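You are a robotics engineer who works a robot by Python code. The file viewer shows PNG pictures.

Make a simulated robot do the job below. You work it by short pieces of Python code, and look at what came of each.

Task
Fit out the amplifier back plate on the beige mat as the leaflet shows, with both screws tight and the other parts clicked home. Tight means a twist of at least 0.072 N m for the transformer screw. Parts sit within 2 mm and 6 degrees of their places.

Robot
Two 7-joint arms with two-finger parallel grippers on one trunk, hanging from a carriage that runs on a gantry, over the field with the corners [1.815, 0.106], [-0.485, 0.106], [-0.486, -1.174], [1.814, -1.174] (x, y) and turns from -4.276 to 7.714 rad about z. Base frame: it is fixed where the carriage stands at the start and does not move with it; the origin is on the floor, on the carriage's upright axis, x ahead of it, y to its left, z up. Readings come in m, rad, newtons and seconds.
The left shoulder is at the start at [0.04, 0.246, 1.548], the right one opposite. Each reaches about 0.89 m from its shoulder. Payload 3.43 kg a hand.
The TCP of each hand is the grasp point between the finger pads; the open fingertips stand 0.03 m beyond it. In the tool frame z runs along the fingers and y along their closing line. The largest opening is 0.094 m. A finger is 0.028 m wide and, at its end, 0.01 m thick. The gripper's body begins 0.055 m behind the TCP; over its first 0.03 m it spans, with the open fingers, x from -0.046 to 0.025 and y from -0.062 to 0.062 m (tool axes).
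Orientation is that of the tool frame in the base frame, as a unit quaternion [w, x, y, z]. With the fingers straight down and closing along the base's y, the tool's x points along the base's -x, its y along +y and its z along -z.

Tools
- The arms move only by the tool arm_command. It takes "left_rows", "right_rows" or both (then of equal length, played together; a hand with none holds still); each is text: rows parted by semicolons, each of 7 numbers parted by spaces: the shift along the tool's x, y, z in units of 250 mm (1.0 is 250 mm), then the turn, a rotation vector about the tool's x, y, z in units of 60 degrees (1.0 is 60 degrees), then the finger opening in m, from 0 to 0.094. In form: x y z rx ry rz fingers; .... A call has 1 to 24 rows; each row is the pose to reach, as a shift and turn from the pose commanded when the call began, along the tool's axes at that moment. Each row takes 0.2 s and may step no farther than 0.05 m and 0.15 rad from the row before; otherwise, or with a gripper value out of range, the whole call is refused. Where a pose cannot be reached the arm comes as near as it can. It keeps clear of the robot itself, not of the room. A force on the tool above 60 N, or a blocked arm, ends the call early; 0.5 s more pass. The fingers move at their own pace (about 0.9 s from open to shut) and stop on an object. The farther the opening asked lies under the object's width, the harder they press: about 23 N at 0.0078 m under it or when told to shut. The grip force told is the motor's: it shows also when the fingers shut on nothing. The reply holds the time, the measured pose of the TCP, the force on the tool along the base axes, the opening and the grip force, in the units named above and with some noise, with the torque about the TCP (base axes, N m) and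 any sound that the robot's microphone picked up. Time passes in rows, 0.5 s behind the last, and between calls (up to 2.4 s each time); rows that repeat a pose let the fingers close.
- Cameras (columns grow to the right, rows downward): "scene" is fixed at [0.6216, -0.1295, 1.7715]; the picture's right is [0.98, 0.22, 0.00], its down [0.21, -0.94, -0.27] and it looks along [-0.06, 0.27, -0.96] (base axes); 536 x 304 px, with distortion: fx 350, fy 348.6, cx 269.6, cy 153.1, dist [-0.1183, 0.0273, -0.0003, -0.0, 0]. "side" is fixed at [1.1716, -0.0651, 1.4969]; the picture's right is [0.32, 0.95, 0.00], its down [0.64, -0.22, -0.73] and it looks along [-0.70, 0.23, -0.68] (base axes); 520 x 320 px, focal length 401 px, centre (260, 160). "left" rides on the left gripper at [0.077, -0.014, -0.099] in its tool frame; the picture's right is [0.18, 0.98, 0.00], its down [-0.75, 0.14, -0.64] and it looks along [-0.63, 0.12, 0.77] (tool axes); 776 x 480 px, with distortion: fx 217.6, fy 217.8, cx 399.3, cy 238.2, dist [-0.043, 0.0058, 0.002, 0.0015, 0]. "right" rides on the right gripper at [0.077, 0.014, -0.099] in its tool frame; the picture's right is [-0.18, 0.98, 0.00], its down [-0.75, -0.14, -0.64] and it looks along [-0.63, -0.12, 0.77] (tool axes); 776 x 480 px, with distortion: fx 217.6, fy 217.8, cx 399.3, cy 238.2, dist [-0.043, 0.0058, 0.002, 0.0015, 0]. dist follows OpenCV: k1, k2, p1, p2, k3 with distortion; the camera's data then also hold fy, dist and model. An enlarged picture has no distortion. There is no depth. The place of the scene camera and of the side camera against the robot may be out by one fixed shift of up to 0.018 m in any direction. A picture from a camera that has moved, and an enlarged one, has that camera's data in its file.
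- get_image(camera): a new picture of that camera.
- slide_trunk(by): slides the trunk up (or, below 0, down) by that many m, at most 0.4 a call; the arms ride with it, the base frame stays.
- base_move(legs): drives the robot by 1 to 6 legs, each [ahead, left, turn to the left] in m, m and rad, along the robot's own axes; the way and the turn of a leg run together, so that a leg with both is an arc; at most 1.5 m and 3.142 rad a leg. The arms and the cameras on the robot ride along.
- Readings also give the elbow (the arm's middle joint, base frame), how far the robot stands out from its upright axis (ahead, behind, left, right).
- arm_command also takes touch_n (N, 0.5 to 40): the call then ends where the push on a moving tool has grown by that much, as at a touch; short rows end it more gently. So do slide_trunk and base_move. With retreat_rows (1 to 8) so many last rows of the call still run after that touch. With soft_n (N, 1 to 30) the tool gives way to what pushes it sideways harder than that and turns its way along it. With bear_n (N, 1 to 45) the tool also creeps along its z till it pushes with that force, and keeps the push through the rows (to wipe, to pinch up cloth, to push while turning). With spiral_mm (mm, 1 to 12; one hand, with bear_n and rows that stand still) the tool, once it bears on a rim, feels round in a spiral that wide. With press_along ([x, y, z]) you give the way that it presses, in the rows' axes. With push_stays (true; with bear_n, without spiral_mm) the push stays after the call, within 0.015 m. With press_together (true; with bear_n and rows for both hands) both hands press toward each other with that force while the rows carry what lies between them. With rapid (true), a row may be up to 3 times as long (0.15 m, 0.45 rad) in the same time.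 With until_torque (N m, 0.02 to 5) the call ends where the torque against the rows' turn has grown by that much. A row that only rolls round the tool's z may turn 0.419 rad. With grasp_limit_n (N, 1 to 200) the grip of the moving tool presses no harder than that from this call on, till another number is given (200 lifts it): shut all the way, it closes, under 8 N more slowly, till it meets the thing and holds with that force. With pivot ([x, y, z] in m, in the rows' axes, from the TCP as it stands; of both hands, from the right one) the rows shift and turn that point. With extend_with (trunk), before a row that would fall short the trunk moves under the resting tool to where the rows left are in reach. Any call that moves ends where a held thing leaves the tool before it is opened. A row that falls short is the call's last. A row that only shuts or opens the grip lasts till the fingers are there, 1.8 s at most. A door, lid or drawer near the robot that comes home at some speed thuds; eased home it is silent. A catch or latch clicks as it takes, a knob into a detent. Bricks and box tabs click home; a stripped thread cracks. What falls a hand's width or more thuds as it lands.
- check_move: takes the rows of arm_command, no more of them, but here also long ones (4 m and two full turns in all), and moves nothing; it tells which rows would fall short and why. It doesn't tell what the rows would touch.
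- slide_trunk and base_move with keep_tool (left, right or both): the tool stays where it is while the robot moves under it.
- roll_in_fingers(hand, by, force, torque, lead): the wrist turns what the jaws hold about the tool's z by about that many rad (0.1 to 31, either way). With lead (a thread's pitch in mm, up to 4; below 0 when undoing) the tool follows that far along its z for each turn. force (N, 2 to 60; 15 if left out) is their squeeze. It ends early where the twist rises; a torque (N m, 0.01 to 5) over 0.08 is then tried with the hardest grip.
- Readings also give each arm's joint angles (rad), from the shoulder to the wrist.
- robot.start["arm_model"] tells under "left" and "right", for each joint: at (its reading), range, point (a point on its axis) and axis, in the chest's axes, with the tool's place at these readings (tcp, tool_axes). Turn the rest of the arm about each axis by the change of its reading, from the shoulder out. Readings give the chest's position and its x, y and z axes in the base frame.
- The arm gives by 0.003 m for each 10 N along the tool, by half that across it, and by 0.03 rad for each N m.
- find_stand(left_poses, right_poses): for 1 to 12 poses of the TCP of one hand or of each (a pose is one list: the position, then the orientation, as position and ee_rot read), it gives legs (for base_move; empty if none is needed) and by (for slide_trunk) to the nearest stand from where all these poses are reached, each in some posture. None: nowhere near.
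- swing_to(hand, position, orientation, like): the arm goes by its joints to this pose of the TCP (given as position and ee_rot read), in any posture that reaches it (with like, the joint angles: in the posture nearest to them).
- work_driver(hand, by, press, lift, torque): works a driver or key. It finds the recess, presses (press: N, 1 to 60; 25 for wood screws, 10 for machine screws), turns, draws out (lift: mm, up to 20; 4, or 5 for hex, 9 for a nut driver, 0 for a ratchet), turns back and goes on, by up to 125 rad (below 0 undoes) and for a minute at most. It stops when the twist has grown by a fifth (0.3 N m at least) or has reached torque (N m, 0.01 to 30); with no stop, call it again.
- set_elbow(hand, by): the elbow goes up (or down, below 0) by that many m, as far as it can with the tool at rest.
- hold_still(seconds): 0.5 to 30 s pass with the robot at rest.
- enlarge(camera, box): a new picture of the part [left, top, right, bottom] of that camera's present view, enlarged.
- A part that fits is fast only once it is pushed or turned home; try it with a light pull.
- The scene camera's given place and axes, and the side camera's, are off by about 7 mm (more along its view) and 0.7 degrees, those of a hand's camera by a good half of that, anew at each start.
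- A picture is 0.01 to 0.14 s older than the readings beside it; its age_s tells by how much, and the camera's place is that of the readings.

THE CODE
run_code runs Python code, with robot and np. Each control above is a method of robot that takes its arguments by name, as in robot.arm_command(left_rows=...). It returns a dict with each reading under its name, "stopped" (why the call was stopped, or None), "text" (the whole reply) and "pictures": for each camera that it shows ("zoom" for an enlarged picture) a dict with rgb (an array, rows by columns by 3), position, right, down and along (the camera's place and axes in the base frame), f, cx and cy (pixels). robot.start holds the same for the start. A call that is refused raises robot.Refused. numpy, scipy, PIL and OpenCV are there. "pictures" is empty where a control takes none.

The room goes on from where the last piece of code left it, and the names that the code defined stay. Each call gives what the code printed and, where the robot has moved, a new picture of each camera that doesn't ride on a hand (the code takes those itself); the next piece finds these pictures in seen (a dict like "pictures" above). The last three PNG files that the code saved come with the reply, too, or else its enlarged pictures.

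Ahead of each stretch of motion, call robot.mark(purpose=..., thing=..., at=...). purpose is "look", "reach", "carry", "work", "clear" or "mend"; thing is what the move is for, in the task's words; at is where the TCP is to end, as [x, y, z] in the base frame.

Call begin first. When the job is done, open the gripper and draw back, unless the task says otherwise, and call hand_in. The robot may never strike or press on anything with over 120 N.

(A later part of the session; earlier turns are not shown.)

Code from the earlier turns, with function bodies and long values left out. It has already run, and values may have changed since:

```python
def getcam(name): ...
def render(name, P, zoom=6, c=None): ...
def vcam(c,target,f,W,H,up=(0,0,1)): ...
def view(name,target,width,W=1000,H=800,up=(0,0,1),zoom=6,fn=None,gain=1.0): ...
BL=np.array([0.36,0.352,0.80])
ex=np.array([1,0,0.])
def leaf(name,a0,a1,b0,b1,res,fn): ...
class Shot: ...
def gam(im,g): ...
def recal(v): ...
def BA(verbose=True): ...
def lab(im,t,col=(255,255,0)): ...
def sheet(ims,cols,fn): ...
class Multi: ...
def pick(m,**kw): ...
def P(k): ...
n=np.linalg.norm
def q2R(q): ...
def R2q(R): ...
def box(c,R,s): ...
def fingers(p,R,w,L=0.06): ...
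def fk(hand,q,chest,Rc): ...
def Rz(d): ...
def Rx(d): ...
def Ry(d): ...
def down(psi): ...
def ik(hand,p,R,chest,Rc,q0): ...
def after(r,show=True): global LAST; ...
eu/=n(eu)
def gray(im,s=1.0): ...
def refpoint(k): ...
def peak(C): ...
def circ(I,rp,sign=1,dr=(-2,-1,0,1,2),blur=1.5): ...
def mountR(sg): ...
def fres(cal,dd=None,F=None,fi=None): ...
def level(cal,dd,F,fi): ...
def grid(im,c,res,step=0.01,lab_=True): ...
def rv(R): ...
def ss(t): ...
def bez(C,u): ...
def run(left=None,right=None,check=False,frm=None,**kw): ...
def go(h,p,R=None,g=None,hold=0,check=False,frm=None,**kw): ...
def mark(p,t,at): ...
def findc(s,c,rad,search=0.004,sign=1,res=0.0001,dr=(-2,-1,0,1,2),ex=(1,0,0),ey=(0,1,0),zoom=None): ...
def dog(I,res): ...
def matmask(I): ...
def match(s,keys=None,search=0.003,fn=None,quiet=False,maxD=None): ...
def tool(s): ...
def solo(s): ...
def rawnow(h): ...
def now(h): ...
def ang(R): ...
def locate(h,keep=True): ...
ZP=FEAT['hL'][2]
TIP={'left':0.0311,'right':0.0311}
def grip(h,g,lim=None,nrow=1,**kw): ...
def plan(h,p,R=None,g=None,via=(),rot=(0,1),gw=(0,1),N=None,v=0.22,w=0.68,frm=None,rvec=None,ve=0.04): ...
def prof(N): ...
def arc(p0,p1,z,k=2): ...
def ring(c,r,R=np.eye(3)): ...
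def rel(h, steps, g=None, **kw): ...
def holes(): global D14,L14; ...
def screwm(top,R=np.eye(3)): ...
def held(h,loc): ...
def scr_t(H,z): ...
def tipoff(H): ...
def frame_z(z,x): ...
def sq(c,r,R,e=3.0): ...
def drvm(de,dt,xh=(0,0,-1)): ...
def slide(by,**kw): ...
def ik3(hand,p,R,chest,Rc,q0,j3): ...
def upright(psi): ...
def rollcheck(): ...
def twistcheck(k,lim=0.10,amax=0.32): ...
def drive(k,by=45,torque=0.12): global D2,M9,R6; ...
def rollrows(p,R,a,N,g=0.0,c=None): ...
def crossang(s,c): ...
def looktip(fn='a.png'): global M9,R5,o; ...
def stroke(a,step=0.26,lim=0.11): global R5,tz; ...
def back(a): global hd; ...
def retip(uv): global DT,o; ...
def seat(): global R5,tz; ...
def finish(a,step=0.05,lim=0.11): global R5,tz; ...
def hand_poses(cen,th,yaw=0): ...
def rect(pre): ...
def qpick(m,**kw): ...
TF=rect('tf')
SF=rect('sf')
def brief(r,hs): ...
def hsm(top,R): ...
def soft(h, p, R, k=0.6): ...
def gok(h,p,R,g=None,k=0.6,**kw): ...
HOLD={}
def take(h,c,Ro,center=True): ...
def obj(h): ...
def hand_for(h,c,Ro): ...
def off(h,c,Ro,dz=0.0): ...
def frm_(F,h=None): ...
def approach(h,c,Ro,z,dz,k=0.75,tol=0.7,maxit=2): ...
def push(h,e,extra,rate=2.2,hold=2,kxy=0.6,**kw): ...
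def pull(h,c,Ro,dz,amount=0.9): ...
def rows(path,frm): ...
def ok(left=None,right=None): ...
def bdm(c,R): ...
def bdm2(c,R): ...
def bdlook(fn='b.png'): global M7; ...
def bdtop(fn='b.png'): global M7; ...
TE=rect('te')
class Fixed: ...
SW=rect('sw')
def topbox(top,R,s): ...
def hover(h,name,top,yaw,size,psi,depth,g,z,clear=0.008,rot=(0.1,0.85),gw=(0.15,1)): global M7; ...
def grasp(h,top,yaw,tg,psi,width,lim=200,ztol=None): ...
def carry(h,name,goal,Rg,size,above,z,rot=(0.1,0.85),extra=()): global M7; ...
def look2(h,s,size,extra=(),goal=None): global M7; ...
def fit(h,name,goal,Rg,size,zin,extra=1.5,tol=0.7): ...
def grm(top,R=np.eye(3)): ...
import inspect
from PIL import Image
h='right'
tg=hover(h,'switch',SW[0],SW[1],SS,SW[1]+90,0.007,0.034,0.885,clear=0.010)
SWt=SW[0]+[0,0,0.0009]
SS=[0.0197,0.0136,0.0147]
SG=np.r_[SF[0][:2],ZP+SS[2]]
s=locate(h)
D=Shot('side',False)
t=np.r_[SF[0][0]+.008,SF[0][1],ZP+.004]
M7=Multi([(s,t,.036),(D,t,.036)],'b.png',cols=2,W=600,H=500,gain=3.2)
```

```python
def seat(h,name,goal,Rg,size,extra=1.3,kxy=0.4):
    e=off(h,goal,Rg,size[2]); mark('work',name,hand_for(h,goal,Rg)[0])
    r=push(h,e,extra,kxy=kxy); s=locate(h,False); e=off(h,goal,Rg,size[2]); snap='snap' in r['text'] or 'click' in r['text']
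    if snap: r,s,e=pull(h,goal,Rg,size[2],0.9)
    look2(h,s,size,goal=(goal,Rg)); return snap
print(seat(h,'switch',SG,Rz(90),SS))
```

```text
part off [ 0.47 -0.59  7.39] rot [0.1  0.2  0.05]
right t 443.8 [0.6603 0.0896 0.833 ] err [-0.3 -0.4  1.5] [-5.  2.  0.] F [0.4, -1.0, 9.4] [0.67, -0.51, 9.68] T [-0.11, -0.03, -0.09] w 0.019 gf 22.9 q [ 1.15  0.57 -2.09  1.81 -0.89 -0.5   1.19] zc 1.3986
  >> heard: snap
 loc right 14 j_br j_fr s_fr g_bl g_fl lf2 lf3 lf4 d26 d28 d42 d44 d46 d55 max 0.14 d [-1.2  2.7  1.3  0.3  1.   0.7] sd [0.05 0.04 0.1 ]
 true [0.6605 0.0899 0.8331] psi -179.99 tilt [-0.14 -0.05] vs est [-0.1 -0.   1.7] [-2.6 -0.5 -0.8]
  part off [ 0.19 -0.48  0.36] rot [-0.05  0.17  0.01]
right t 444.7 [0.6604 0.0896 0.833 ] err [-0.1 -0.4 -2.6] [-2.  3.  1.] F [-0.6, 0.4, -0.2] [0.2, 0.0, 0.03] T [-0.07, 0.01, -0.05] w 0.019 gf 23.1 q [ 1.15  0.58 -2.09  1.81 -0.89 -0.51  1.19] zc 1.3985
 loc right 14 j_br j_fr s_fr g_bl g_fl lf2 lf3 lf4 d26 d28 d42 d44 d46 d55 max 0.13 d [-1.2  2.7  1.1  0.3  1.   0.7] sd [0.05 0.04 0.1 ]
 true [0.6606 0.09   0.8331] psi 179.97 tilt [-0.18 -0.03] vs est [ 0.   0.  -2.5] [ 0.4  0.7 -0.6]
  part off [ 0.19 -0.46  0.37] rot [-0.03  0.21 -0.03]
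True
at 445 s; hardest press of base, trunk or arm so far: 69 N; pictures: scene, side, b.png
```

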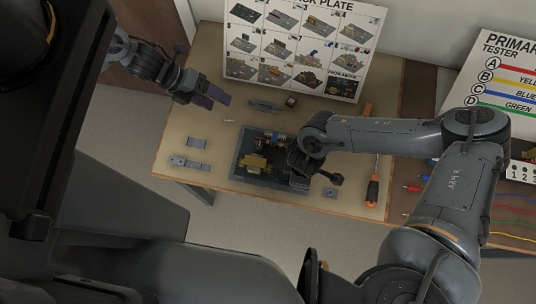

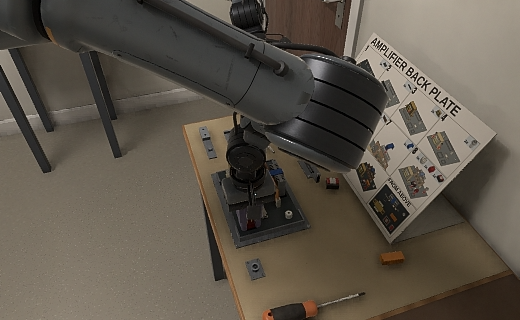

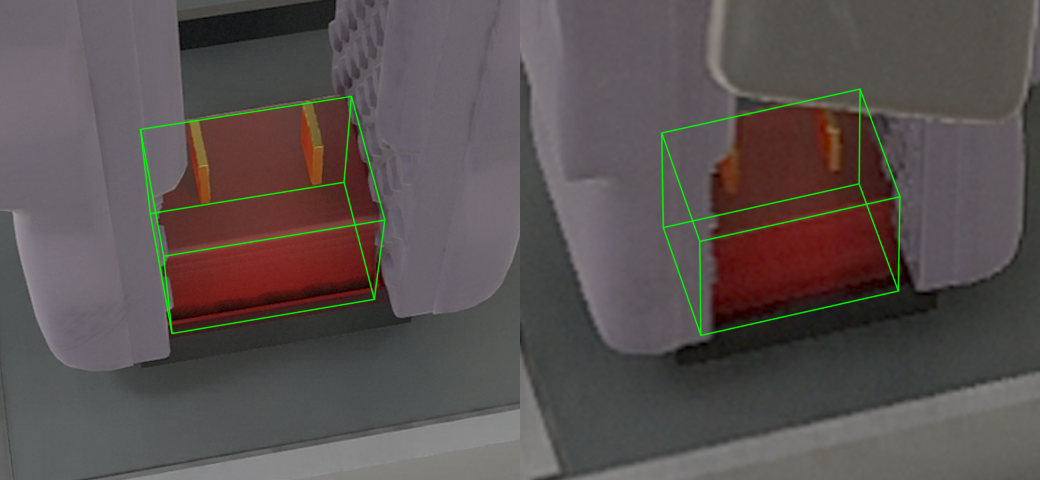

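```python
r=rel(h,[(0,0,0.9)]*3); s=locate(h,False); e=off(h,SG,Rz(90),SS[2])
```

```text
right t 445.4 [0.6604 0.0895 0.833 ] err [-0.2 -0.4 -1. ] [-2.  2.  1.] F [-0.6, 0.4, -2.9] [0.0, 0.89, -3.36] T [-0.05, -0.01, -0.02] w 0.019 gf 22.9 q [ 1.15  0.58 -2.09  1.81 -0.89 -0.51  1.19] zc 1.3985
 loc right 14 j_br j_fr s_fr g_bl g_fl lf2 lf3 lf4 d26 d28 d42 d44 d46 d55 max 0.13 d [-1.1  2.8  1.1  0.2  1.   0.7] sd [0.05 0.04 0.1 ]
 true [0.6606 0.09   0.8331] psi 179.98 tilt [-0.18 -0.01] vs est [-0.  -0.  -0.9] [ 0.4 -0.   0.1]
  part off [ 0.18 -0.45  0.36] rot [-0.01  0.21 -0.02]
at 445 s; hardest press of base, trunk or arm so far: 69 N; pictures: scene, side, 3949_zoom.png, 3950_zoom.png, 3951_zoom.png
```

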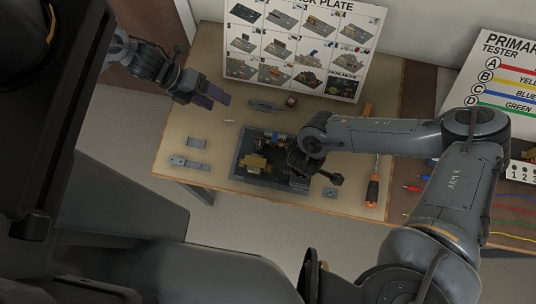

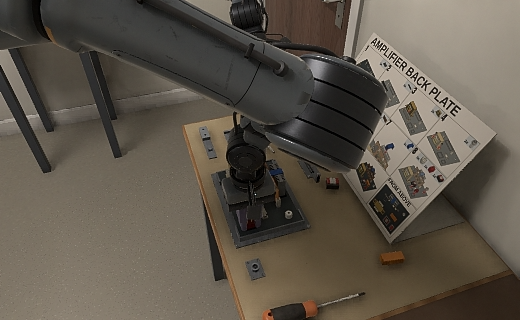

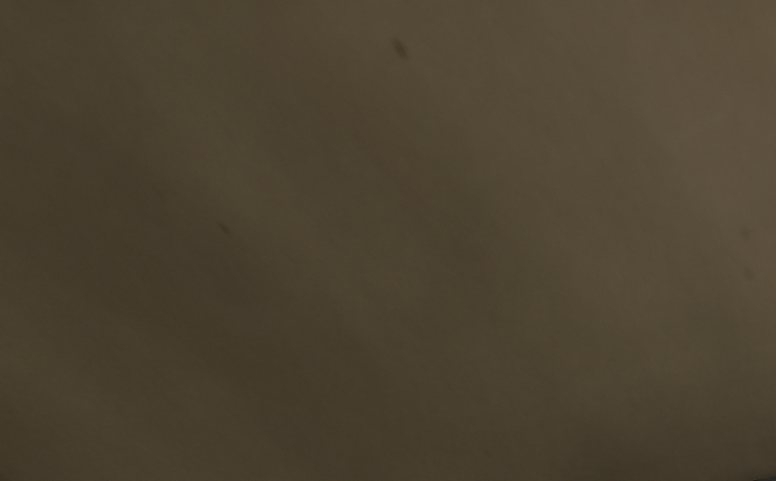

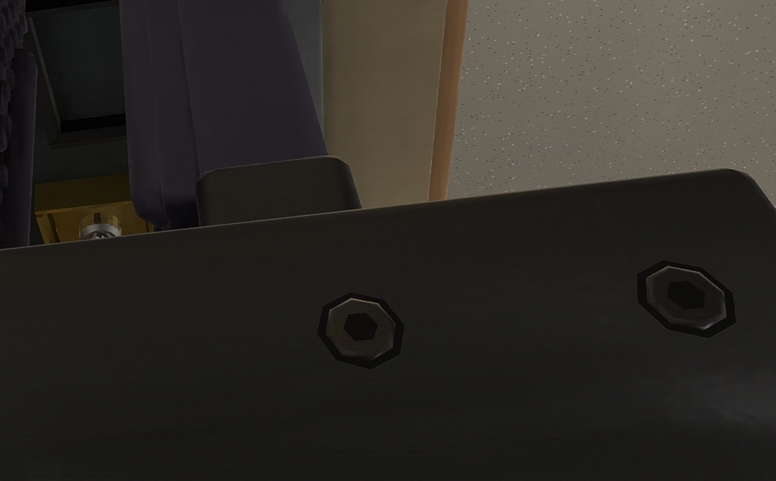

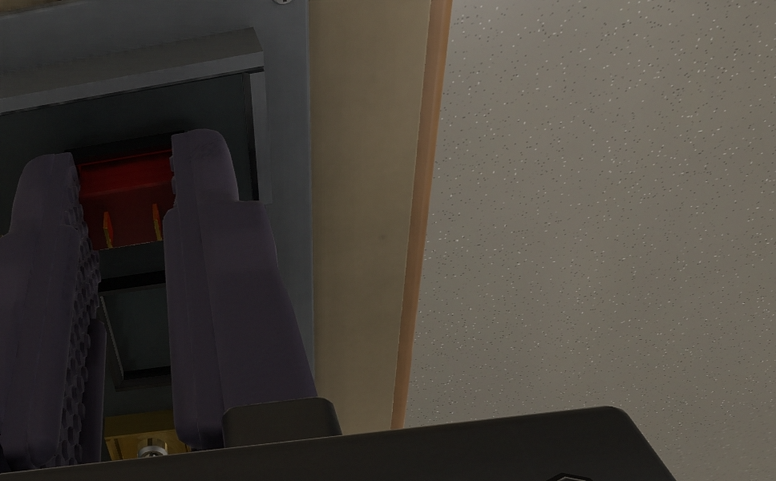

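```python
TS=[TE[2],TE[3],0.0142]
hi=TE[0]+[0,0,TIP['left']+0.012]; p0=now('left')[0]
pa=plan('left',hi,down(TE[1]),0.042,via=[np.r_[p0[:2]+[0.03,0.0],0.95],np.r_[hi[:2]-[0.02,0.03],0.94],np.r_[hi[:2],0.92],np.r_[hi[:2],0.88]],rot=(0.0,0.8),gw=(0.15,1))
run(left=pa,check=True)
t2=np.r_[TF[0][:2],0.832]
pb=plan('left',t2,down(0),via=arc(hi,t2,0.93,3),rot=(0.1,0.85),frm=(hi,down(TE[1])))
run(left=pa+pb,check=True)
print(LAST.keys()); print(LAST['left_joints'] if 'left_joints' in LAST else '')
```

```text
27 rows: left hand would fall short: row 21, 22, 23, 24 (row 21: the arm would meet the robot's body; short by 0.037 m and 0.017 rad; the last pose is in reach with the trunk moved by -0.2 m; with extend_with the robot looks for a place from which the rows are in reach)
43 rows: left hand would fall short: row 13, 14, 15, 16, 17, 20, 21, 22, 23, 24 (row 13: the arm would meet the robot's body; short by 0.014 m and 0.07 rad; the last pose is in reach with the trunk moved by -0.35 m; with extend_with the robot looks for a place from which the rows are in reach)
dict_keys(['stopped', 'text', 'time', 'left_position', 'left_ee_rot', 'left_wrist_force', 'left_mean force', 'left_wrist_torque', 'left_grip_width', 'left_grip_force', 'left_joint angles', 'left_elbow', 'right_position', 'right_ee_rot', 'right_wrist_force', 'right_mean force', 'right_wrist_torque', 'right_grip_width', 'right_grip_force', 'right_joint angles', 'right_elbow', "right joints allow a turn about the tool's z of", 'trunk travel left (down, up)', 'robot x, y, heading', 'stands out', 'chest position', 'chest axes', 'hardest press of base, trunk or arm so far', 'stops so far', 'pictures'])
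at 445 s; hardest press of base, trunk or arm so far: 69 N; pictures: scene, side
```

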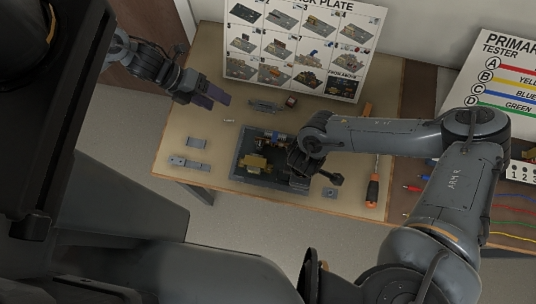

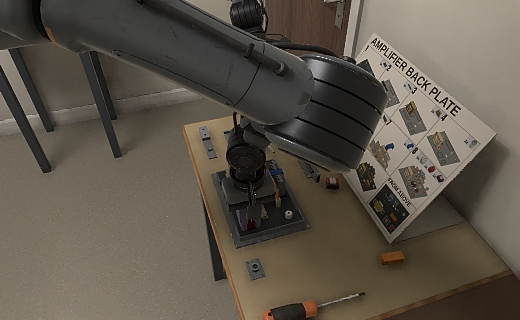

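```python
print(LAST['left_joint angles'],LAST['left_elbow'],LAST['right_elbow'],LAST['chest position'],LAST['chest axes'],LAST['stands out'])
import types
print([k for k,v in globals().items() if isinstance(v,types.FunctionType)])
am=robot.start['arm_model']['left']; print(am)
```

```text
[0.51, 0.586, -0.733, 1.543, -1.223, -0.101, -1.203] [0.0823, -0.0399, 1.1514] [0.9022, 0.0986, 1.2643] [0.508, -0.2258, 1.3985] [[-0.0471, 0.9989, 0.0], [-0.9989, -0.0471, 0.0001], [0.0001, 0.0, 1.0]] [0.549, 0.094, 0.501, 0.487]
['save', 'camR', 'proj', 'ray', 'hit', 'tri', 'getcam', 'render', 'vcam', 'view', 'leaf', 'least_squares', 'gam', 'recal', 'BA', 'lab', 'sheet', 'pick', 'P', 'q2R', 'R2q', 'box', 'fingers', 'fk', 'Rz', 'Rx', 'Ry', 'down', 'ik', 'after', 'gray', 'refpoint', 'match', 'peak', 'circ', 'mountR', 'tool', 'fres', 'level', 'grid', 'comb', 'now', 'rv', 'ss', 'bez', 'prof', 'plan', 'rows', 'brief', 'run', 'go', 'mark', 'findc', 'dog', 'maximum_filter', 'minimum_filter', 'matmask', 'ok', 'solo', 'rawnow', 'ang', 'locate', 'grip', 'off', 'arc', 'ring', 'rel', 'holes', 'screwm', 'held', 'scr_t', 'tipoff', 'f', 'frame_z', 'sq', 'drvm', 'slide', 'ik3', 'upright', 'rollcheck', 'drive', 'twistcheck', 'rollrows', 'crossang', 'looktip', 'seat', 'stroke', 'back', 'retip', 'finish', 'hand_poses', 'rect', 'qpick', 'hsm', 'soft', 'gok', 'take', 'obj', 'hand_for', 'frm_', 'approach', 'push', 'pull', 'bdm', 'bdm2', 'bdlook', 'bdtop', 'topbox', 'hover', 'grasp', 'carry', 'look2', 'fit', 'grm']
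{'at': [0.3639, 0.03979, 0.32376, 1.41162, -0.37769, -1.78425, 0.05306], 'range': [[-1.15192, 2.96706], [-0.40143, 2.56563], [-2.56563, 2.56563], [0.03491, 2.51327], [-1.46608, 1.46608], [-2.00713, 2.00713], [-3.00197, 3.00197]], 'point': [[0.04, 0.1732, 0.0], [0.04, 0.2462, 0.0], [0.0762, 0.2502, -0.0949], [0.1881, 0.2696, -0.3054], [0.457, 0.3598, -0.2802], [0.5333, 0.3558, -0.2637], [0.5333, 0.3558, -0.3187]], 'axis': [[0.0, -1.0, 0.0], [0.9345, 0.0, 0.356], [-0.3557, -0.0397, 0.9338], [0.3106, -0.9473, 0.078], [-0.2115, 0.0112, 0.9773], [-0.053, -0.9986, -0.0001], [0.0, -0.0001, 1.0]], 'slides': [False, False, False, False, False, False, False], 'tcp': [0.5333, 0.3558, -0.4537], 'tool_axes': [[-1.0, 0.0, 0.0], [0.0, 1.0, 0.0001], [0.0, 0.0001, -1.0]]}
at 445 s; hardest press of base, trunk or arm so far: 69 N; pictures: none, as the robot has not moved
```

```python
chest=np.array(LAST['chest position']); Rc=np.array(LAST['chest axes']).T
def follow(hh,path,step=3,ch=None):
    q=np.array(LAST[hh+'_joint angles']); ch=chest if ch is None else ch
    for i,(p,R,g) in enumerate(path):
        q,er=ik(hh,p,R,ch,Rc,q)
        if i%step==0 or i==len(path)-1:
            pts=fk(hh,q,ch,Rc)[2]; print(i,np.round(p,3),ang(R)[:11],np.round(q,2),round(er,3),'elbow',np.round(pts[3],2),'wrist',np.round(pts[5],2))
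follow('left',pa+pb)
print(fk('right',LAST['right_joint angles'],chest,Rc)[2])
print(BL,ex,eu)
print(robot.find_stand(left_poses=[list(np.r_[TE[0][:2],0.817,R2q(down(TE[1]))]),list(np.r_[t2,R2q(down(0))])]))
```

```text
0 [0.404 0.212 0.951] psi -87.41  [ 0.64  0.68 -0.99  1.59 -1.03  0.   -1.06] 0.0 elbow [ 0.06 -0.03  1.19] wrist [0.27 0.21 1.09]
3 [0.432 0.222 0.949] psi -67.58  [ 0.71  0.69 -1.16  1.68 -0.82 -0.14 -0.61] 0.0 elbow [ 0.06 -0.02  1.19] wrist [0.31 0.19 1.09]
6 [0.462 0.235 0.946] psi -45.50  [ 0.72  0.61 -1.19  1.7  -0.78 -0.38 -0.21] 0.0 elbow [ 0.08 -0.    1.18] wrist [0.36 0.19 1.1 ]
9 [0.49  0.25  0.942] psi -22.29  [ 0.75  0.47 -1.2   1.64 -0.83 -0.6   0.21] 0.0 elbow [0.12 0.02 1.18] wrist [0.41 0.19 1.1 ]
12 [0.517 0.266 0.936] psi 1.43 ti [ 0.83  0.31 -1.25  1.49 -0.96 -0.73  0.69] 0.0 elbow [0.17 0.05 1.18] wrist [0.46 0.21 1.11]
15 [0.544 0.282 0.928] psi 24.63 t [ 0.99  0.11 -1.4   1.23 -1.09 -0.67  1.23] 0.0 elbow [0.24 0.09 1.22] wrist [0.51 0.23 1.11]
18 [0.568 0.299 0.916] psi 46.70 t [ 1.1  -0.13 -1.5   0.82 -1.16 -0.49  1.58] 0.0 elbow [0.32 0.1  1.25] wrist [0.56 0.27 1.1 ]
21 [0.587 0.313 0.894] psi 67.79 t [ 0.82 -0.36 -0.57  0.46 -0.66 -1.25  0.84] 0.001 elbow [0.38 0.05 1.21] wrist [0.59 0.31 1.08]
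24 [0.594 0.32  0.846] psi 69.17 t [ 0.77 -0.4  -0.54  0.36 -0.29 -1.14  0.51] 0.14 elbow [0.4  0.04 1.2 ] wrist [0.58 0.31 1.04]
27 [0.594 0.32  0.842] psi 69.17 t [ 0.77 -0.4  -0.54  0.35 -0.28 -1.13  0.5 ] 0.155 elbow [0.4  0.04 1.2 ] wrist [0.58 0.3  1.04]
30 [0.597 0.296 0.908] psi 57.20 t [ 0.73 -0.35 -0.54  0.64 -0.71 -1.38  0.7 ] 0.0 elbow [0.38 0.04 1.18] wrist [0.6 0.3 1.1]
33 [0.605 0.211 0.923] psi 34.08 t [ 0.39 -0.33 -0.52  1.14 -0.79 -1.67  0.37] 0.0 elbow [ 0.38 -0.05  1.12] wrist [0.6  0.21 1.11]
36 [0.613 0.124 0.912] psi 10.97 t [ 0.16 -0.21 -0.82  1.46 -0.15 -1.72 -0.44] 0.0 elbow [ 0.35 -0.12  1.08] wrist [0.61 0.12 1.1 ]
39 [0.617 0.091 0.855] psi -0.00 t [ 0.12 -0.16 -0.91  1.38 -0.08 -1.58 -0.62] 0.0 elbow [ 0.33 -0.14  1.07] wrist [0.62 0.09 1.05]
42 [0.617 0.091 0.832] psi -0.00 t [ 0.14 -0.16 -0.9   1.31 -0.2  -1.51 -0.51] 0.0 elbow [ 0.33 -0.13  1.07] wrist [0.62 0.09 1.02]
[array([ 0.6791, -0.1777,  1.3985]), array([ 0.752 , -0.1742,  1.3985]), array([ 0.8036, -0.094 ,  1.3634]), array([0.901 , 0.0992, 1.2614]), array([0.6744, 0.1249, 1.0909]), array([0.66  , 0.0896, 1.0227]), array([0.6597, 0.0896, 0.9677])]
[0.36  0.352 0.8  ] [1. 0. 0.] [0.     0.509  0.8607]
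{'stopped': None, 'text': 'legs: [[0.075, -0.15, 0.0]]\nby: -0.1', 'legs': [[0.075, -0.15, 0.0]], 'by': -0.1, 'pictures': {}}
at 445 s; hardest press of base, trunk or arm so far: 69 N; pictures: scene, side
```

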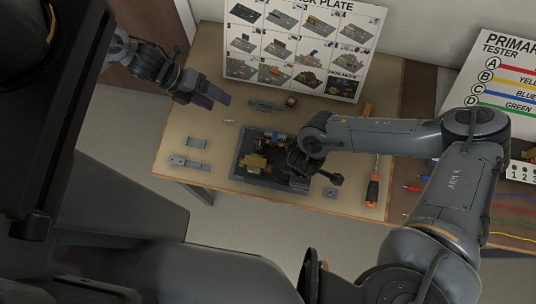

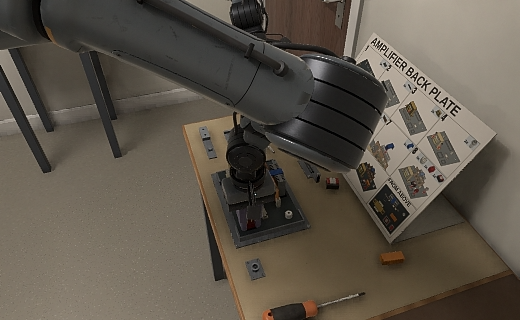

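```python
h='right'
RT=down(TE[1]+180)@Ry(12); print(RT[:,2],RT[:,0])
tgT=TE[0]-[0,0,0.0062]-TIP[h]*RT[:,2]; hi=tgT+[0,0,0.019]; p0=now(h)[0]
via=[np.r_[p0[:2],0.875],np.r_[p0[:2],0.925],np.r_[p0[:2]+[0,0.03],0.93],np.r_[hi[:2]-[-0.01,0.07],0.93],np.r_[hi[:2]-[0.003,0.012],0.915],np.r_[hi[:2]-[0.001,0.004],0.87]]
pa=plan(h,hi,RT,0.042,via=via,rot=(0.12,0.85),gw=(0.15,1))
run(right=pa,check=True); follow(h,pa)
NL=np.array([0,-0.8607,0.509])
def leafclear(p,R,hh='right'):
    sy=1 if hh=='right' else -1
    body=np.array([[x,y,z] for x in(-.046,.025) for y in(-.062,.062) for z in(-.055,-.085)]); cam=np.array([.077,.014*sy,-.099])
    return round(((p+body@R.T-BL)@NL).min(),3), round((p+R@cam-BL)@NL,3)
print([leafclear(p,R) for p,R,g in pa[::2]],leafclear(tgT,RT))
for p,R,g in pa: print(np.round(p+TIP[h]*R[:,2],3),end=' ')
RP=down(180)@Ry(12); tP=np.r_[TF[0][:2],ZP+0.008]-TIP[h]*RP[:,2]
follow(h,pa+[(tgT,RT,0)]+plan(h,tP,RP,via=arc(tgT,tP,0.94,3),rot=(0.1,0.85),frm=(tgT,RT)),step=4)
```

```text
[ 0.0739  0.1943 -0.9781] [0.3478 0.9142 0.2079]
16 rows: every row is in reach
0 [0.661 0.09  0.839] psi 179.98  [ 1.02  0.64 -1.9   1.81 -1.   -0.57  1.12] 0.0 elbow [0.92 0.08 1.24] wrist [0.66 0.09 1.03]
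3 [0.654 0.113 0.903] psi -169.18 [ 1.23  0.61 -1.96  1.94 -1.13 -0.49  1.14] 0.0 elbow [0.91 0.11 1.29] wrist [0.65 0.11 1.09]
6 [0.629 0.187 0.919] psi -146.32 [ 1.37  0.46 -2.01  1.76 -1.12 -0.38  0.75] 0.0 elbow [0.86 0.14 1.32] wrist [0.62 0.17 1.11]
9 [0.604 0.262 0.905] psi -123.29 [ 1.32  0.34 -1.95  1.47 -1.1  -0.37  0.19] 0.0 elbow [0.82 0.15 1.31] wrist [0.59 0.23 1.09]
12 [0.592 0.31  0.86 ] psi -110.83 [ 1.13  0.26 -1.77  1.13 -1.04 -0.45 -0.32] 0.0 elbow [0.79 0.13 1.25] wrist [0.58 0.27 1.05]
15 [0.592 0.314 0.837] psi -110.83 [ 1.01  0.24 -1.6   1.02 -1.02 -0.55 -0.51] 0.0 elbow [0.79 0.11 1.22] wrist [0.58 0.28 1.02]
[(np.float64(0.22), np.float64(0.308)), (np.float64(0.236), np.float64(0.322)), (np.float64(0.217), np.float64(0.289)), (np.float64(0.18), np.float64(0.237)), (np.float64(0.142), np.float64(0.181)), (np.float64(0.102), np.float64(0.124)), (np.float64(0.067), np.float64(0.085)), (np.float64(0.053), np.float64(0.071))] (np.float64(0.042), np.float64(0.059))
[0.66  0.09  0.807] [0.66  0.09  0.824] [0.659 0.097 0.852] [0.655 0.114 0.872] [0.648 0.138 0.882] [0.64  0.164 0.887] [0.631 0.19  0.888] [0.623 0.216 0.886] [0.614 0.242 0.882] [0.606 0.267 0.874] [0.599 0.29  0.862] [0.595 0.308 0.845] [0.594 0.316 0.829] [0.594 0.319 0.816] [0.594 0.32  0.808] [0.594 0.32  0.806] 0 [0.661 0.09  0.839] psi 179.98  [ 1.02  0.64 -1.9   1.81 -1.   -0.57  1.12] 0.0 elbow [0.92 0.08 1.24] wrist [0.66 0.09 1.03]
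4 [0.647 0.137 0.914] psi -161.56 [ 1.31  0.56 -1.99  1.9  -1.13 -0.44  1.04] 0.0 elbow [0.89 0.12 1.31] wrist [0.64 0.13 1.1 ]
8 [0.612 0.237 0.913] psi -131.00 [ 1.35  0.38 -1.98  1.58 -1.11 -0.36  0.39] 0.0 elbow [0.83 0.15 1.31] wrist [0.6  0.21 1.1 ]
12 [0.592 0.31  0.86 ] psi -110.83 [ 1.13  0.26 -1.77  1.13 -1.04 -0.45 -0.32] 0.0 elbow [0.79 0.13 1.25] wrist [0.58 0.27 1.05]
16 [0.592 0.314 0.818] psi -110.83 [ 0.96  0.22 -1.55  0.95 -0.97 -0.58 -0.6 ] 0.0 elbow [0.78 0.1  1.21] wrist [0.58 0.28 1.  ]
20 [0.593 0.305 0.895] psi -121.04 [ 1.17  0.28 -1.71  1.21 -1.18 -0.49 -0.08] 0.0 elbow [0.8  0.13 1.26] wrist [0.57 0.27 1.08]
24 [0.601 0.198 0.932] psi -150.28 [ 1.47  0.24 -2.12  1.68 -1.18 -0.28  0.99] 0.0 elbow [0.79 0.16 1.35] wrist [0.57 0.18 1.12]
28 [0.61  0.095 0.892] psi -179.21 [ 1.37  0.21 -2.19  1.82 -1.18 -0.33  1.67] 0.0 elbow [0.78 0.15 1.31] wrist [0.57 0.09 1.08]
32 [0.61  0.091 0.836] psi 180.00  [ 1.17  0.24 -2.12  1.64 -1.18 -0.45  1.52] 0.0 elbow [0.79 0.13 1.25] wrist [0.57 0.09 1.02]
33 [0.61  0.091 0.833] psi 180.00  [ 1.16  0.24 -2.11  1.63 -1.18 -0.46  1.51] 0.0 elbow [0.79 0.13 1.25] wrist [0.57 0.09 1.02]
at 445 s; hardest press of base, trunk or arm so far: 69 N; pictures: scene, side
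```

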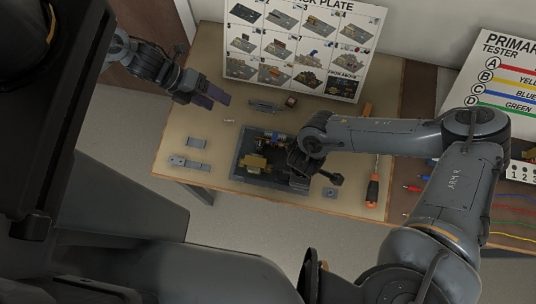

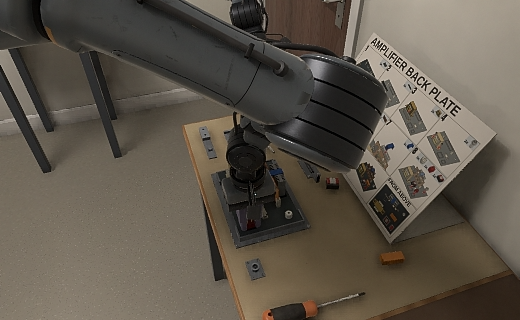

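```python
mark('clear','switch',now(h)[0]+[0,0,.03]); grip(h,0.030)
pa=plan(h,hi,RT,0.042,via=via,rot=(0.12,0.85),gw=(0.15,1))
mark('reach','speaker terminal',tgT); r=run(right=pa); s=locate(h); D=Shot('side',False); Lf=locate('left',False)
c=TE[0]-[0,0,0.005]
M7=Multi([(s,c,.06),(D,c,.06),(Lf,c,.08)],'b.png',cols=3,W=420,H=420,gain=2.0,draw=[topbox(TE[0],Rz(TE[1]),TS)])
r=robot.get_image(camera='left'); Image.fromarray(r['pictures']['left']['rgb']).save('left.png')
```

```text
right t 446.2 [0.6601 0.0894 0.8341] err [-0.5 -0.5  1. ] [-2.  2.  1.] F [0.5, 1.3, 0.3] [0.02, 0.58, -1.9] T [0.0, -0.02, -0.04] w 0.0298 gf 0.0 q [ 1.15  0.58 -2.09  1.81 -0.89 -0.51  1.2 ] zc 1.3986
right t 449.9 [0.5905 0.3139 0.8377] err [-1.5 -0.2  1.1] [ 0. -5. -1.] F [0.6, -0.6, -0.1]  T [0.0, 0.01, -0.01] w 0.0421 gf 0.1 q [ 1.26  0.14 -2.13  1.07 -0.88 -0.22 -0.14] zc 1.3977
 loc right 16 j_br s_fr g_bl g_br g_fl g_fr lf1 lf2 lf3 d26 d27 d28 d31 d42 d44 d46 max 0.09 d [-1.3  1.7 -0.9 -0.3 -0.2  0.2] sd [0.06 0.04 0.06]
 true [0.5904 0.3146 0.8379] psi -110.93 tilt [ 4.52 11.22] vs est [-1.6  0.5  1.3] [ 1.7 -4.6 -2.5]
 loc left 18 j_bl j_br s_bl s_br s_fl s_fr g_bl g_br g_fl b_l b_r lf5 d42 d44 d46 d47 d54 d99 max 0.19 d [-1.9 -1.  -2.1 -0.7 -0.9  0.6] sd [0.08 0.11 0.09]
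 true [0.3998 0.2115 0.951 ] psi -89.92 tilt [40.49 -0.04] vs est [-0.2 -0.1 -0.3] [-0.2 -0.3  0.2]
at 450 s; hardest press of base, trunk or arm so far: 69 N; pictures: scene, side, b.png, left.png
```

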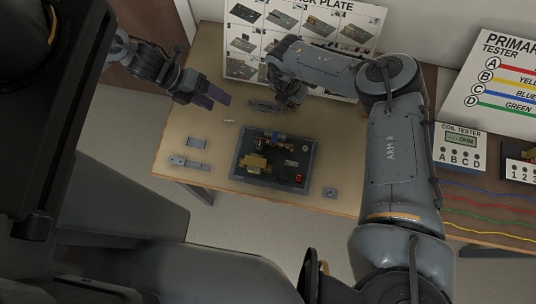

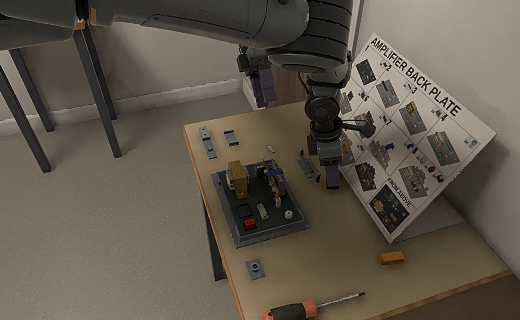

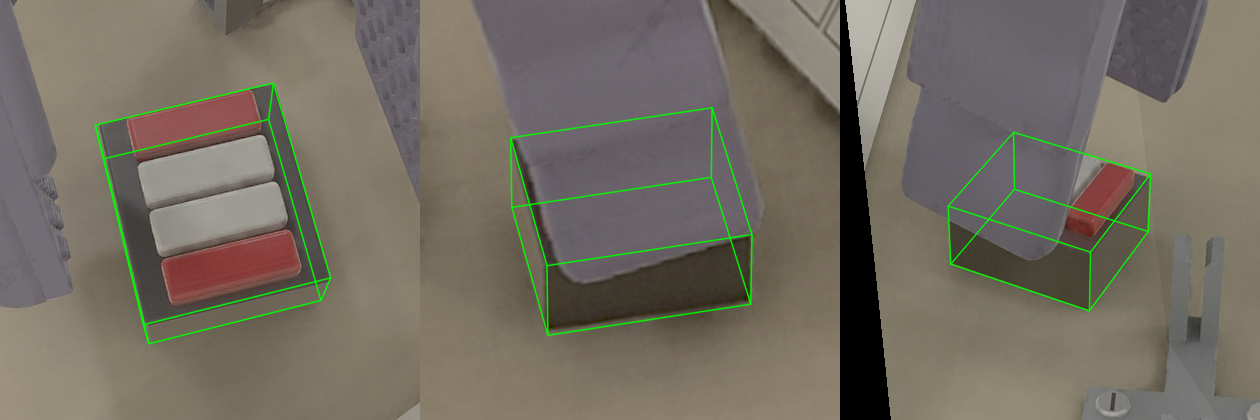

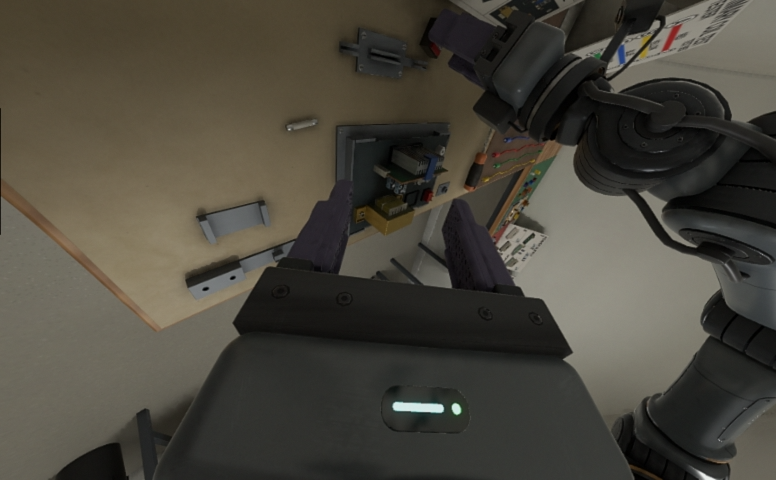

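```python
p,R=now(h); cam=p+R@[.077,.014,-.099]; Sc=Shot('scene',False)
M7=Multi([(D,cam,.16),(Lf,cam,.16),(Sc,cam,.16)],'a.png',cols=3,W=400,H=400,gain=1.6)
t=np.r_[0.635,0.0905,ZP+0.004]
M8=Multi([(D,t,.06),(Sc,t,.085)],'b.png',cols=2,W=600,H=560,gain=2.6,draw=[topbox(np.r_[TF[0][:2],ZP+0.006],Rz(0),[TF[2],TF[3],0.006]),topbox(SG,Rz(90),SS)])
M9=Multi([(D,t,.06),(Sc,t,.085)],'c.png',cols=2,W=600,H=560,gain=2.6)
```

```text
at 450 s; hardest press of base, trunk or arm so far: 69 N; pictures: a.png, b.png, c.png
```

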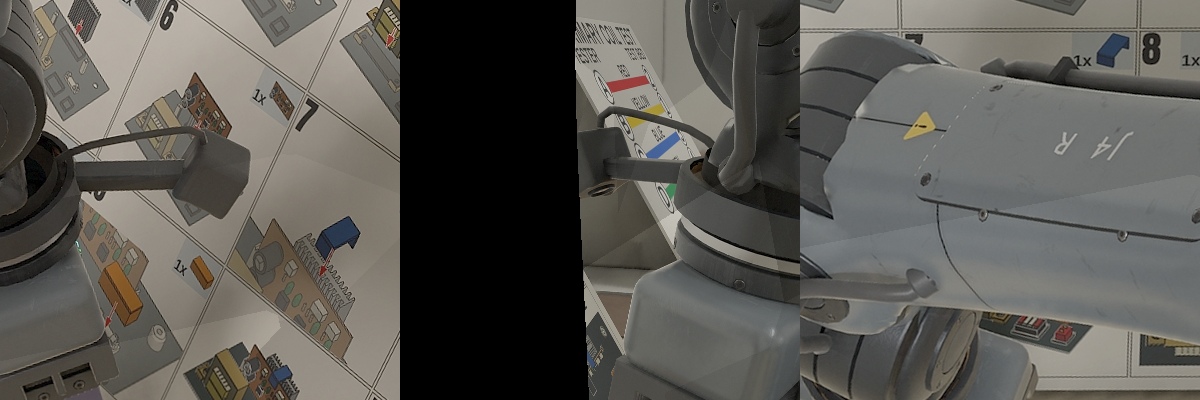

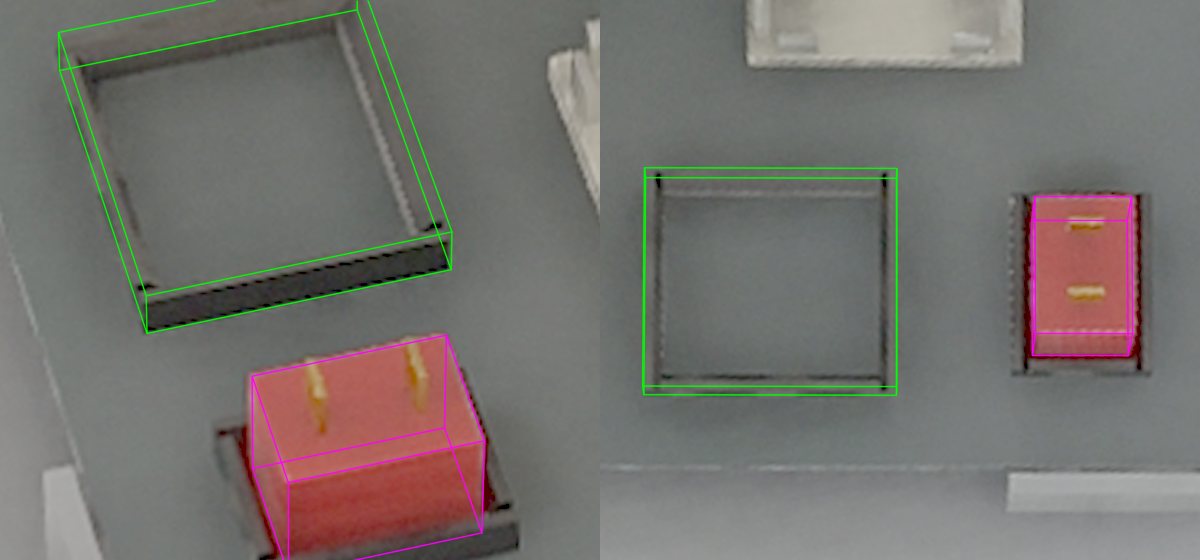

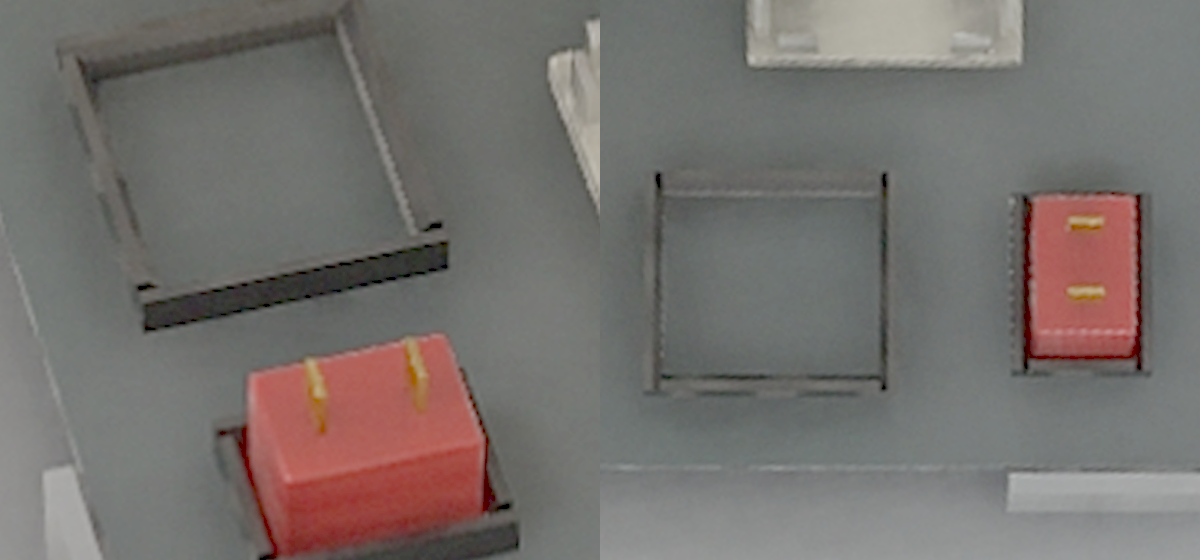

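```python
RT=down(TE[1]+180)@Ry(8); tgT=TE[0]-[0,0,0.0059]-TIP[h]*RT[:,2]; print(leafclear(tgT,RT))
mark('reach','speaker terminal',tgT)
r=gok(h,tgT,RT,v=0.035,ve=0.02); assert n(r[h+'_wrist_force'])<3.5
locate(h,False); d=(tgT-now(h)[0])*1e3; print(d)
if abs(d[2])>0.8: rel(h,[0.8*d])
r=grip(h,0.0,200); s=locate(h); assert abs(r[h+'_grip_width']-0.026)<0.003
take(h,TE[0],Rz(TE[1])); look2(h,s,TS)
```

```text
(np.float64(0.037), np.float64(0.05))
right t 451.1 [0.5937 0.3151 0.8192] err [ 1.  -1.   0.9] [-4.  1. -0.] F [-0.2, 0.5, -0.8]  T [0.0, -0.01, 0.01] w 0.0421 gf 0.0 q [ 1.22  0.11 -2.13  0.95 -0.86 -0.11 -0.21] zc 1.3978
 loc right 15 j_br s_bl s_fr g_bl g_br g_fl g_fr lf2 lf3 d26 d27 d28 d42 d44 d46 max 0.09 d [-1.4  2.7  1.2 -1.1  0.9  0.4] sd [0.05 0.04 0.05]
 true [0.5936 0.3151 0.8193] psi -110.87 tilt [2.7  7.38] vs est [ 0.8 -1.1  1. ] [-1.3  2.4 -0.5]
[-0.7992  1.051  -1.0267]
right t 451.6 [0.5914 0.316  0.8174] err [-1.5  0.1 -1.1] [-2. -0.  0.] F [0.0, -0.4, 0.4]  T [-0.02, 0.02, 0.01] w 0.0421 gf 0.1 q [ 1.21  0.1  -2.13  0.94 -0.86 -0.1  -0.22] zc 1.3978
right t 452.5 [0.5921 0.3165 0.8178] err [-0.8  0.6 -0.7] [-2. -0.  0.] F [0.7, -0.4, 0.2] [0.05, -0.14, 0.22] T [0.01, 0.01, 0.02] w 0.0248 gf 22.6 q [ 1.21  0.1  -2.13  0.94 -0.86 -0.1  -0.22] zc 1.3978
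 loc right 14 j_br s_bl g_bl g_br g_fl g_fr lf2 lf3 d26 d27 d28 d42 d44 d46 max 0.13 d [-3.   0.2  0.9  0.6  0.3 -1.3] sd [0.06 0.05 0.06]
 true [0.5925 0.3169 0.8183] psi -110.83 tilt [2.75 7.46] vs est [-0.4  1.  -0.2] [ 1.4 -0.9  0.7]
  in tool [ 0.2   0.55 25.51]
at 453 s; hardest press of base, trunk or arm so far: 69 N; pictures: scene, side, b.png
```

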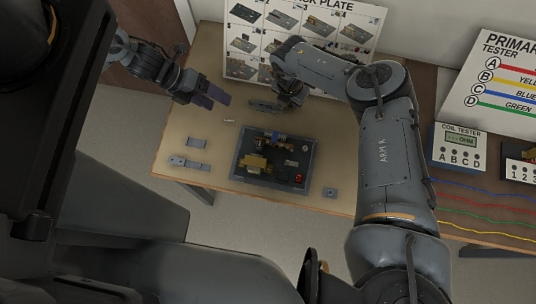

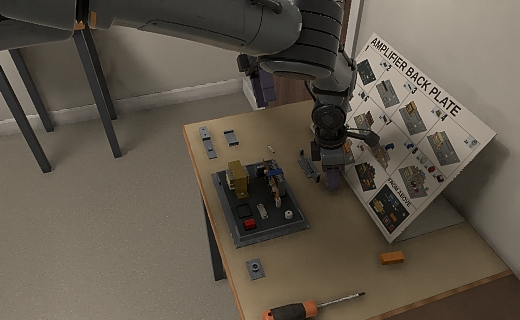

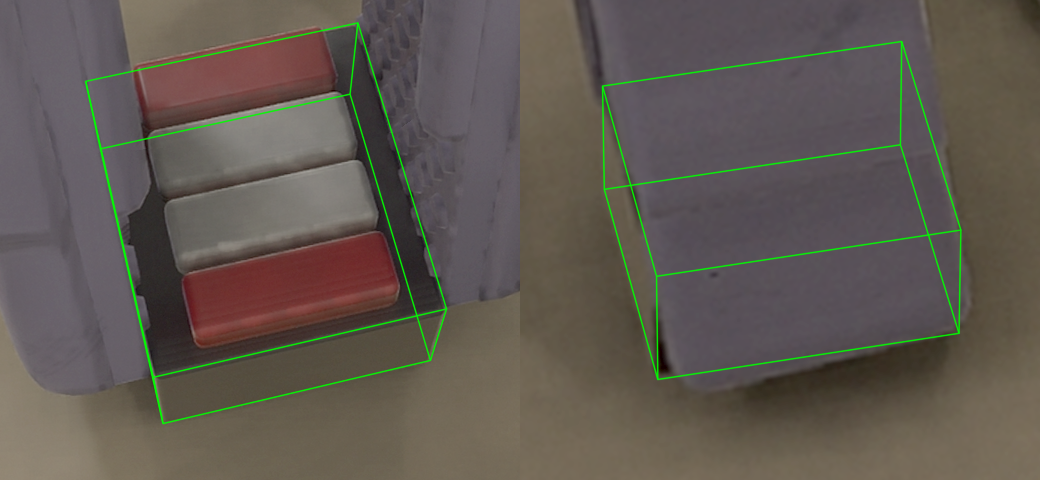

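```python
TG=np.r_[TF[0][0]-0.0001,TF[0][1]-0.0003,ZP+TS[2]]
e=carry(h,'speaker terminal',TG,Rz(0),TS,0.013,0.94,extra=topbox(TF[0],Rz(0),[TF[2],TF[3],0.0048]))
```

```text
right t 456.5 [0.6105 0.0896 0.8471] err [-2.2 -0.7  0.1] [-3. -1.  3.] F [-0.6, -0.3, 0.6]  T [0.02, 0.01, 0.02] w 0.0248 gf 23.2 q [ 1.18  0.31 -2.09  1.72 -1.14 -0.47  1.48] zc 1.3989
 loc right 11 j_br j_fr s_br s_fr lf2 lf3 d26 d28 d42 d54 d55 max 0.10 d [-0.5  1.6  1.2 -0.7 -0.5 -0.6] sd [0.07 0.06 0.11]
 true [0.6113 0.0899 0.8473] psi -179.78 tilt [ 8.07 -0.  ] vs est [-1.4 -0.4  0.4] [-0.6 -2.1  3.8]
  part off [-1.34 -0.37 13.36] rot [-0.04 -0.12  0.22]
at 457 s; hardest press of base, trunk or arm so far: 69 N; pictures: scene, side, b.png
```

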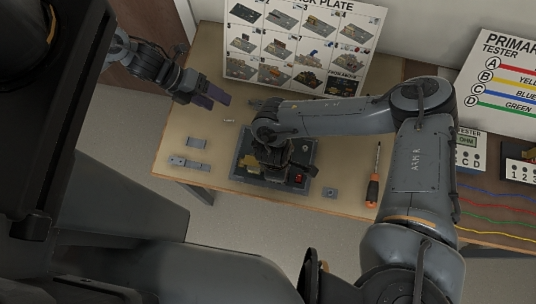

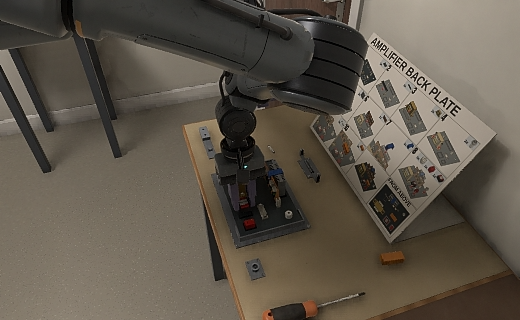

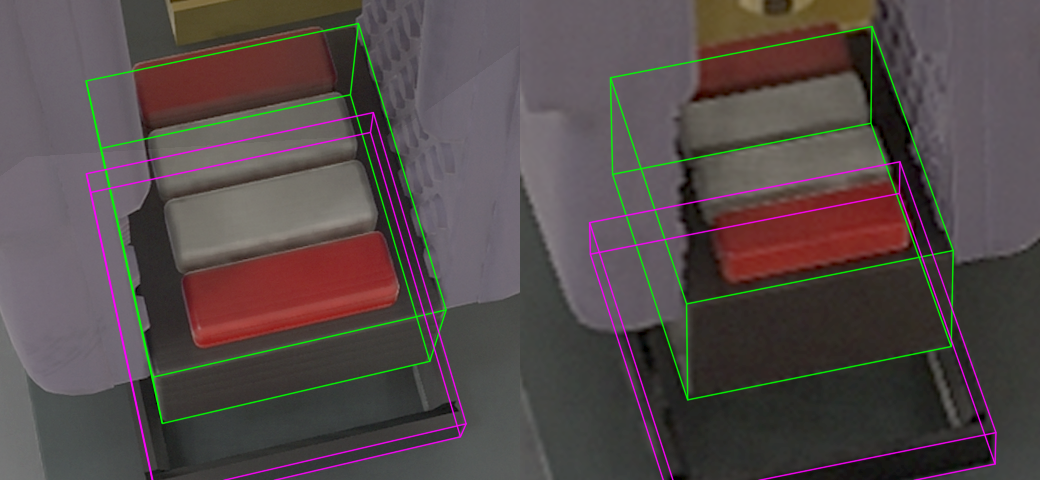

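```python
def pull(h,c,Ro,dz,amount=0.9):
    fz=(LAST.get(h+'_mean force') or LAST[h+'_wrist_force'])[2]; u=max(0,fz)*0.28+amount+0.1
    N=max(2,int(np.ceil(u/2.0))); r=rel(h,[(0,0,u*(i+1)/N) for i in range(N)]+[(0,0,u)]*2)
    s=locate(h,False); return r,s,off(h,c,Ro,dz)
print(fit(h,'speaker terminal',TG,Rz(0),TS,0.0080,extra=1.2,tol=0.85))
```

```text
right t 457.5 [0.6128 0.0884 0.8411] err [ 0.1 -1.9 -0.9] [-3. -0. -5.] F [-0.1, -0.8, -0.8]  T [-0.04, 0.0, 0.02] w 0.0248 gf 23.4 q [ 1.18  0.31 -2.09  1.71 -1.12 -0.47  1.48] zc 1.3989
 loc right 10 j_br j_fr s_br s_fr lf2 lf3 d26 d28 d42 d55 max 0.07 d [-1.1  1.4  1.2 -0.9  0.7  0.2] sd [0.07 0.07 0.15]
 true [0.6132 0.0894 0.8418] psi 179.74 tilt [ 8.02 -0.09] vs est [ 0.5 -0.8 -0.2] [-0.9 -1.3 -4.7]
  part off [ 0.51 -0.9   7.81] rot [-0.05 -0.08 -0.27]
right t 458.2 [0.6128 0.0901 0.8419] err [ 0.1 -0.2  0.5] [-4. -1.  3.] F [0.7, 0.3, -0.1]  T [-0.01, 0.05, 0.01] w 0.0248 gf 23.3 q [ 1.18  0.31 -2.09  1.71 -1.12 -0.47  1.47] zc 1.3989
 loc right 10 j_br j_fr s_br s_fr lf2 lf3 d26 d28 d42 d55 max 0.09 d [-0.9  3.4 -1.2 -0.3 -0.4  0.7] sd [0.07 0.07 0.15]
 true [0.6134 0.0907 0.8415] psi -179.92 tilt [ 8.05 -0.1 ] vs est [0.7 0.5 0.1] [-1.9 -1.8  1.1]
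  part off [0.76 0.41 7.54] rot [-0.11 -0.11  0.06]
right t 459.7 [0.6119 0.0908 0.8338] err [-1.   0.3  1.1] [1. 1. 4.] F [1.3, -3.0, 6.7] [1.18, -3.35, 7.43] T [0.04, 0.01, -0.04] w 0.0248 gf 23.3 q [ 1.16  0.3  -2.1   1.68 -1.11 -0.48  1.45] zc 1.399
  >> heard: snap
 loc right 10 j_br j_fr s_br s_fr lf2 lf3 d26 d28 d42 d55 max 0.08 d [-1.8  0.4 -0.5  0.5  0.3 -0.5] sd [0.06 0.07 0.14]
 true [0.6128 0.0903 0.8341] psi -179.70 tilt [8.11 0.02] vs est [-0.2 -0.2  1.4] [ 1.5 -1.   4.2]
  part off [0.16 0.04 0.18] rot [-0.03 -0.16  0.3 ]
right t 460.6 [0.612  0.0908 0.8338] err [-0.8  0.5 -3.4] [-1.  2. -0.] F [0.4, -1.5, -3.7] [0.34, -1.29, -2.53] T [0.06, 0.0, 0.05] w 0.0248 gf 22.9 q [ 1.16  0.31 -2.1   1.68 -1.11 -0.48  1.45] zc 1.3988
 loc right 10 j_br j_fr s_br s_fr lf2 lf3 d26 d28 d42 d55 max 0.09 d [-1.8  0.4 -0.6  0.5  0.3 -0.6] sd [0.06 0.07 0.14]
 true [0.6128 0.0903 0.8341] psi -179.71 tilt [8.07 0.01] vs est [ 0.8 -0.5  0.3] [ 0.8 -1.6 -0.2]
  part off [0.15 0.05 0.18] rot [-0.03 -0.13  0.29]
True
at 461 s; hardest press of base, trunk or arm so far: 69 N; pictures: scene, side, b.png
```

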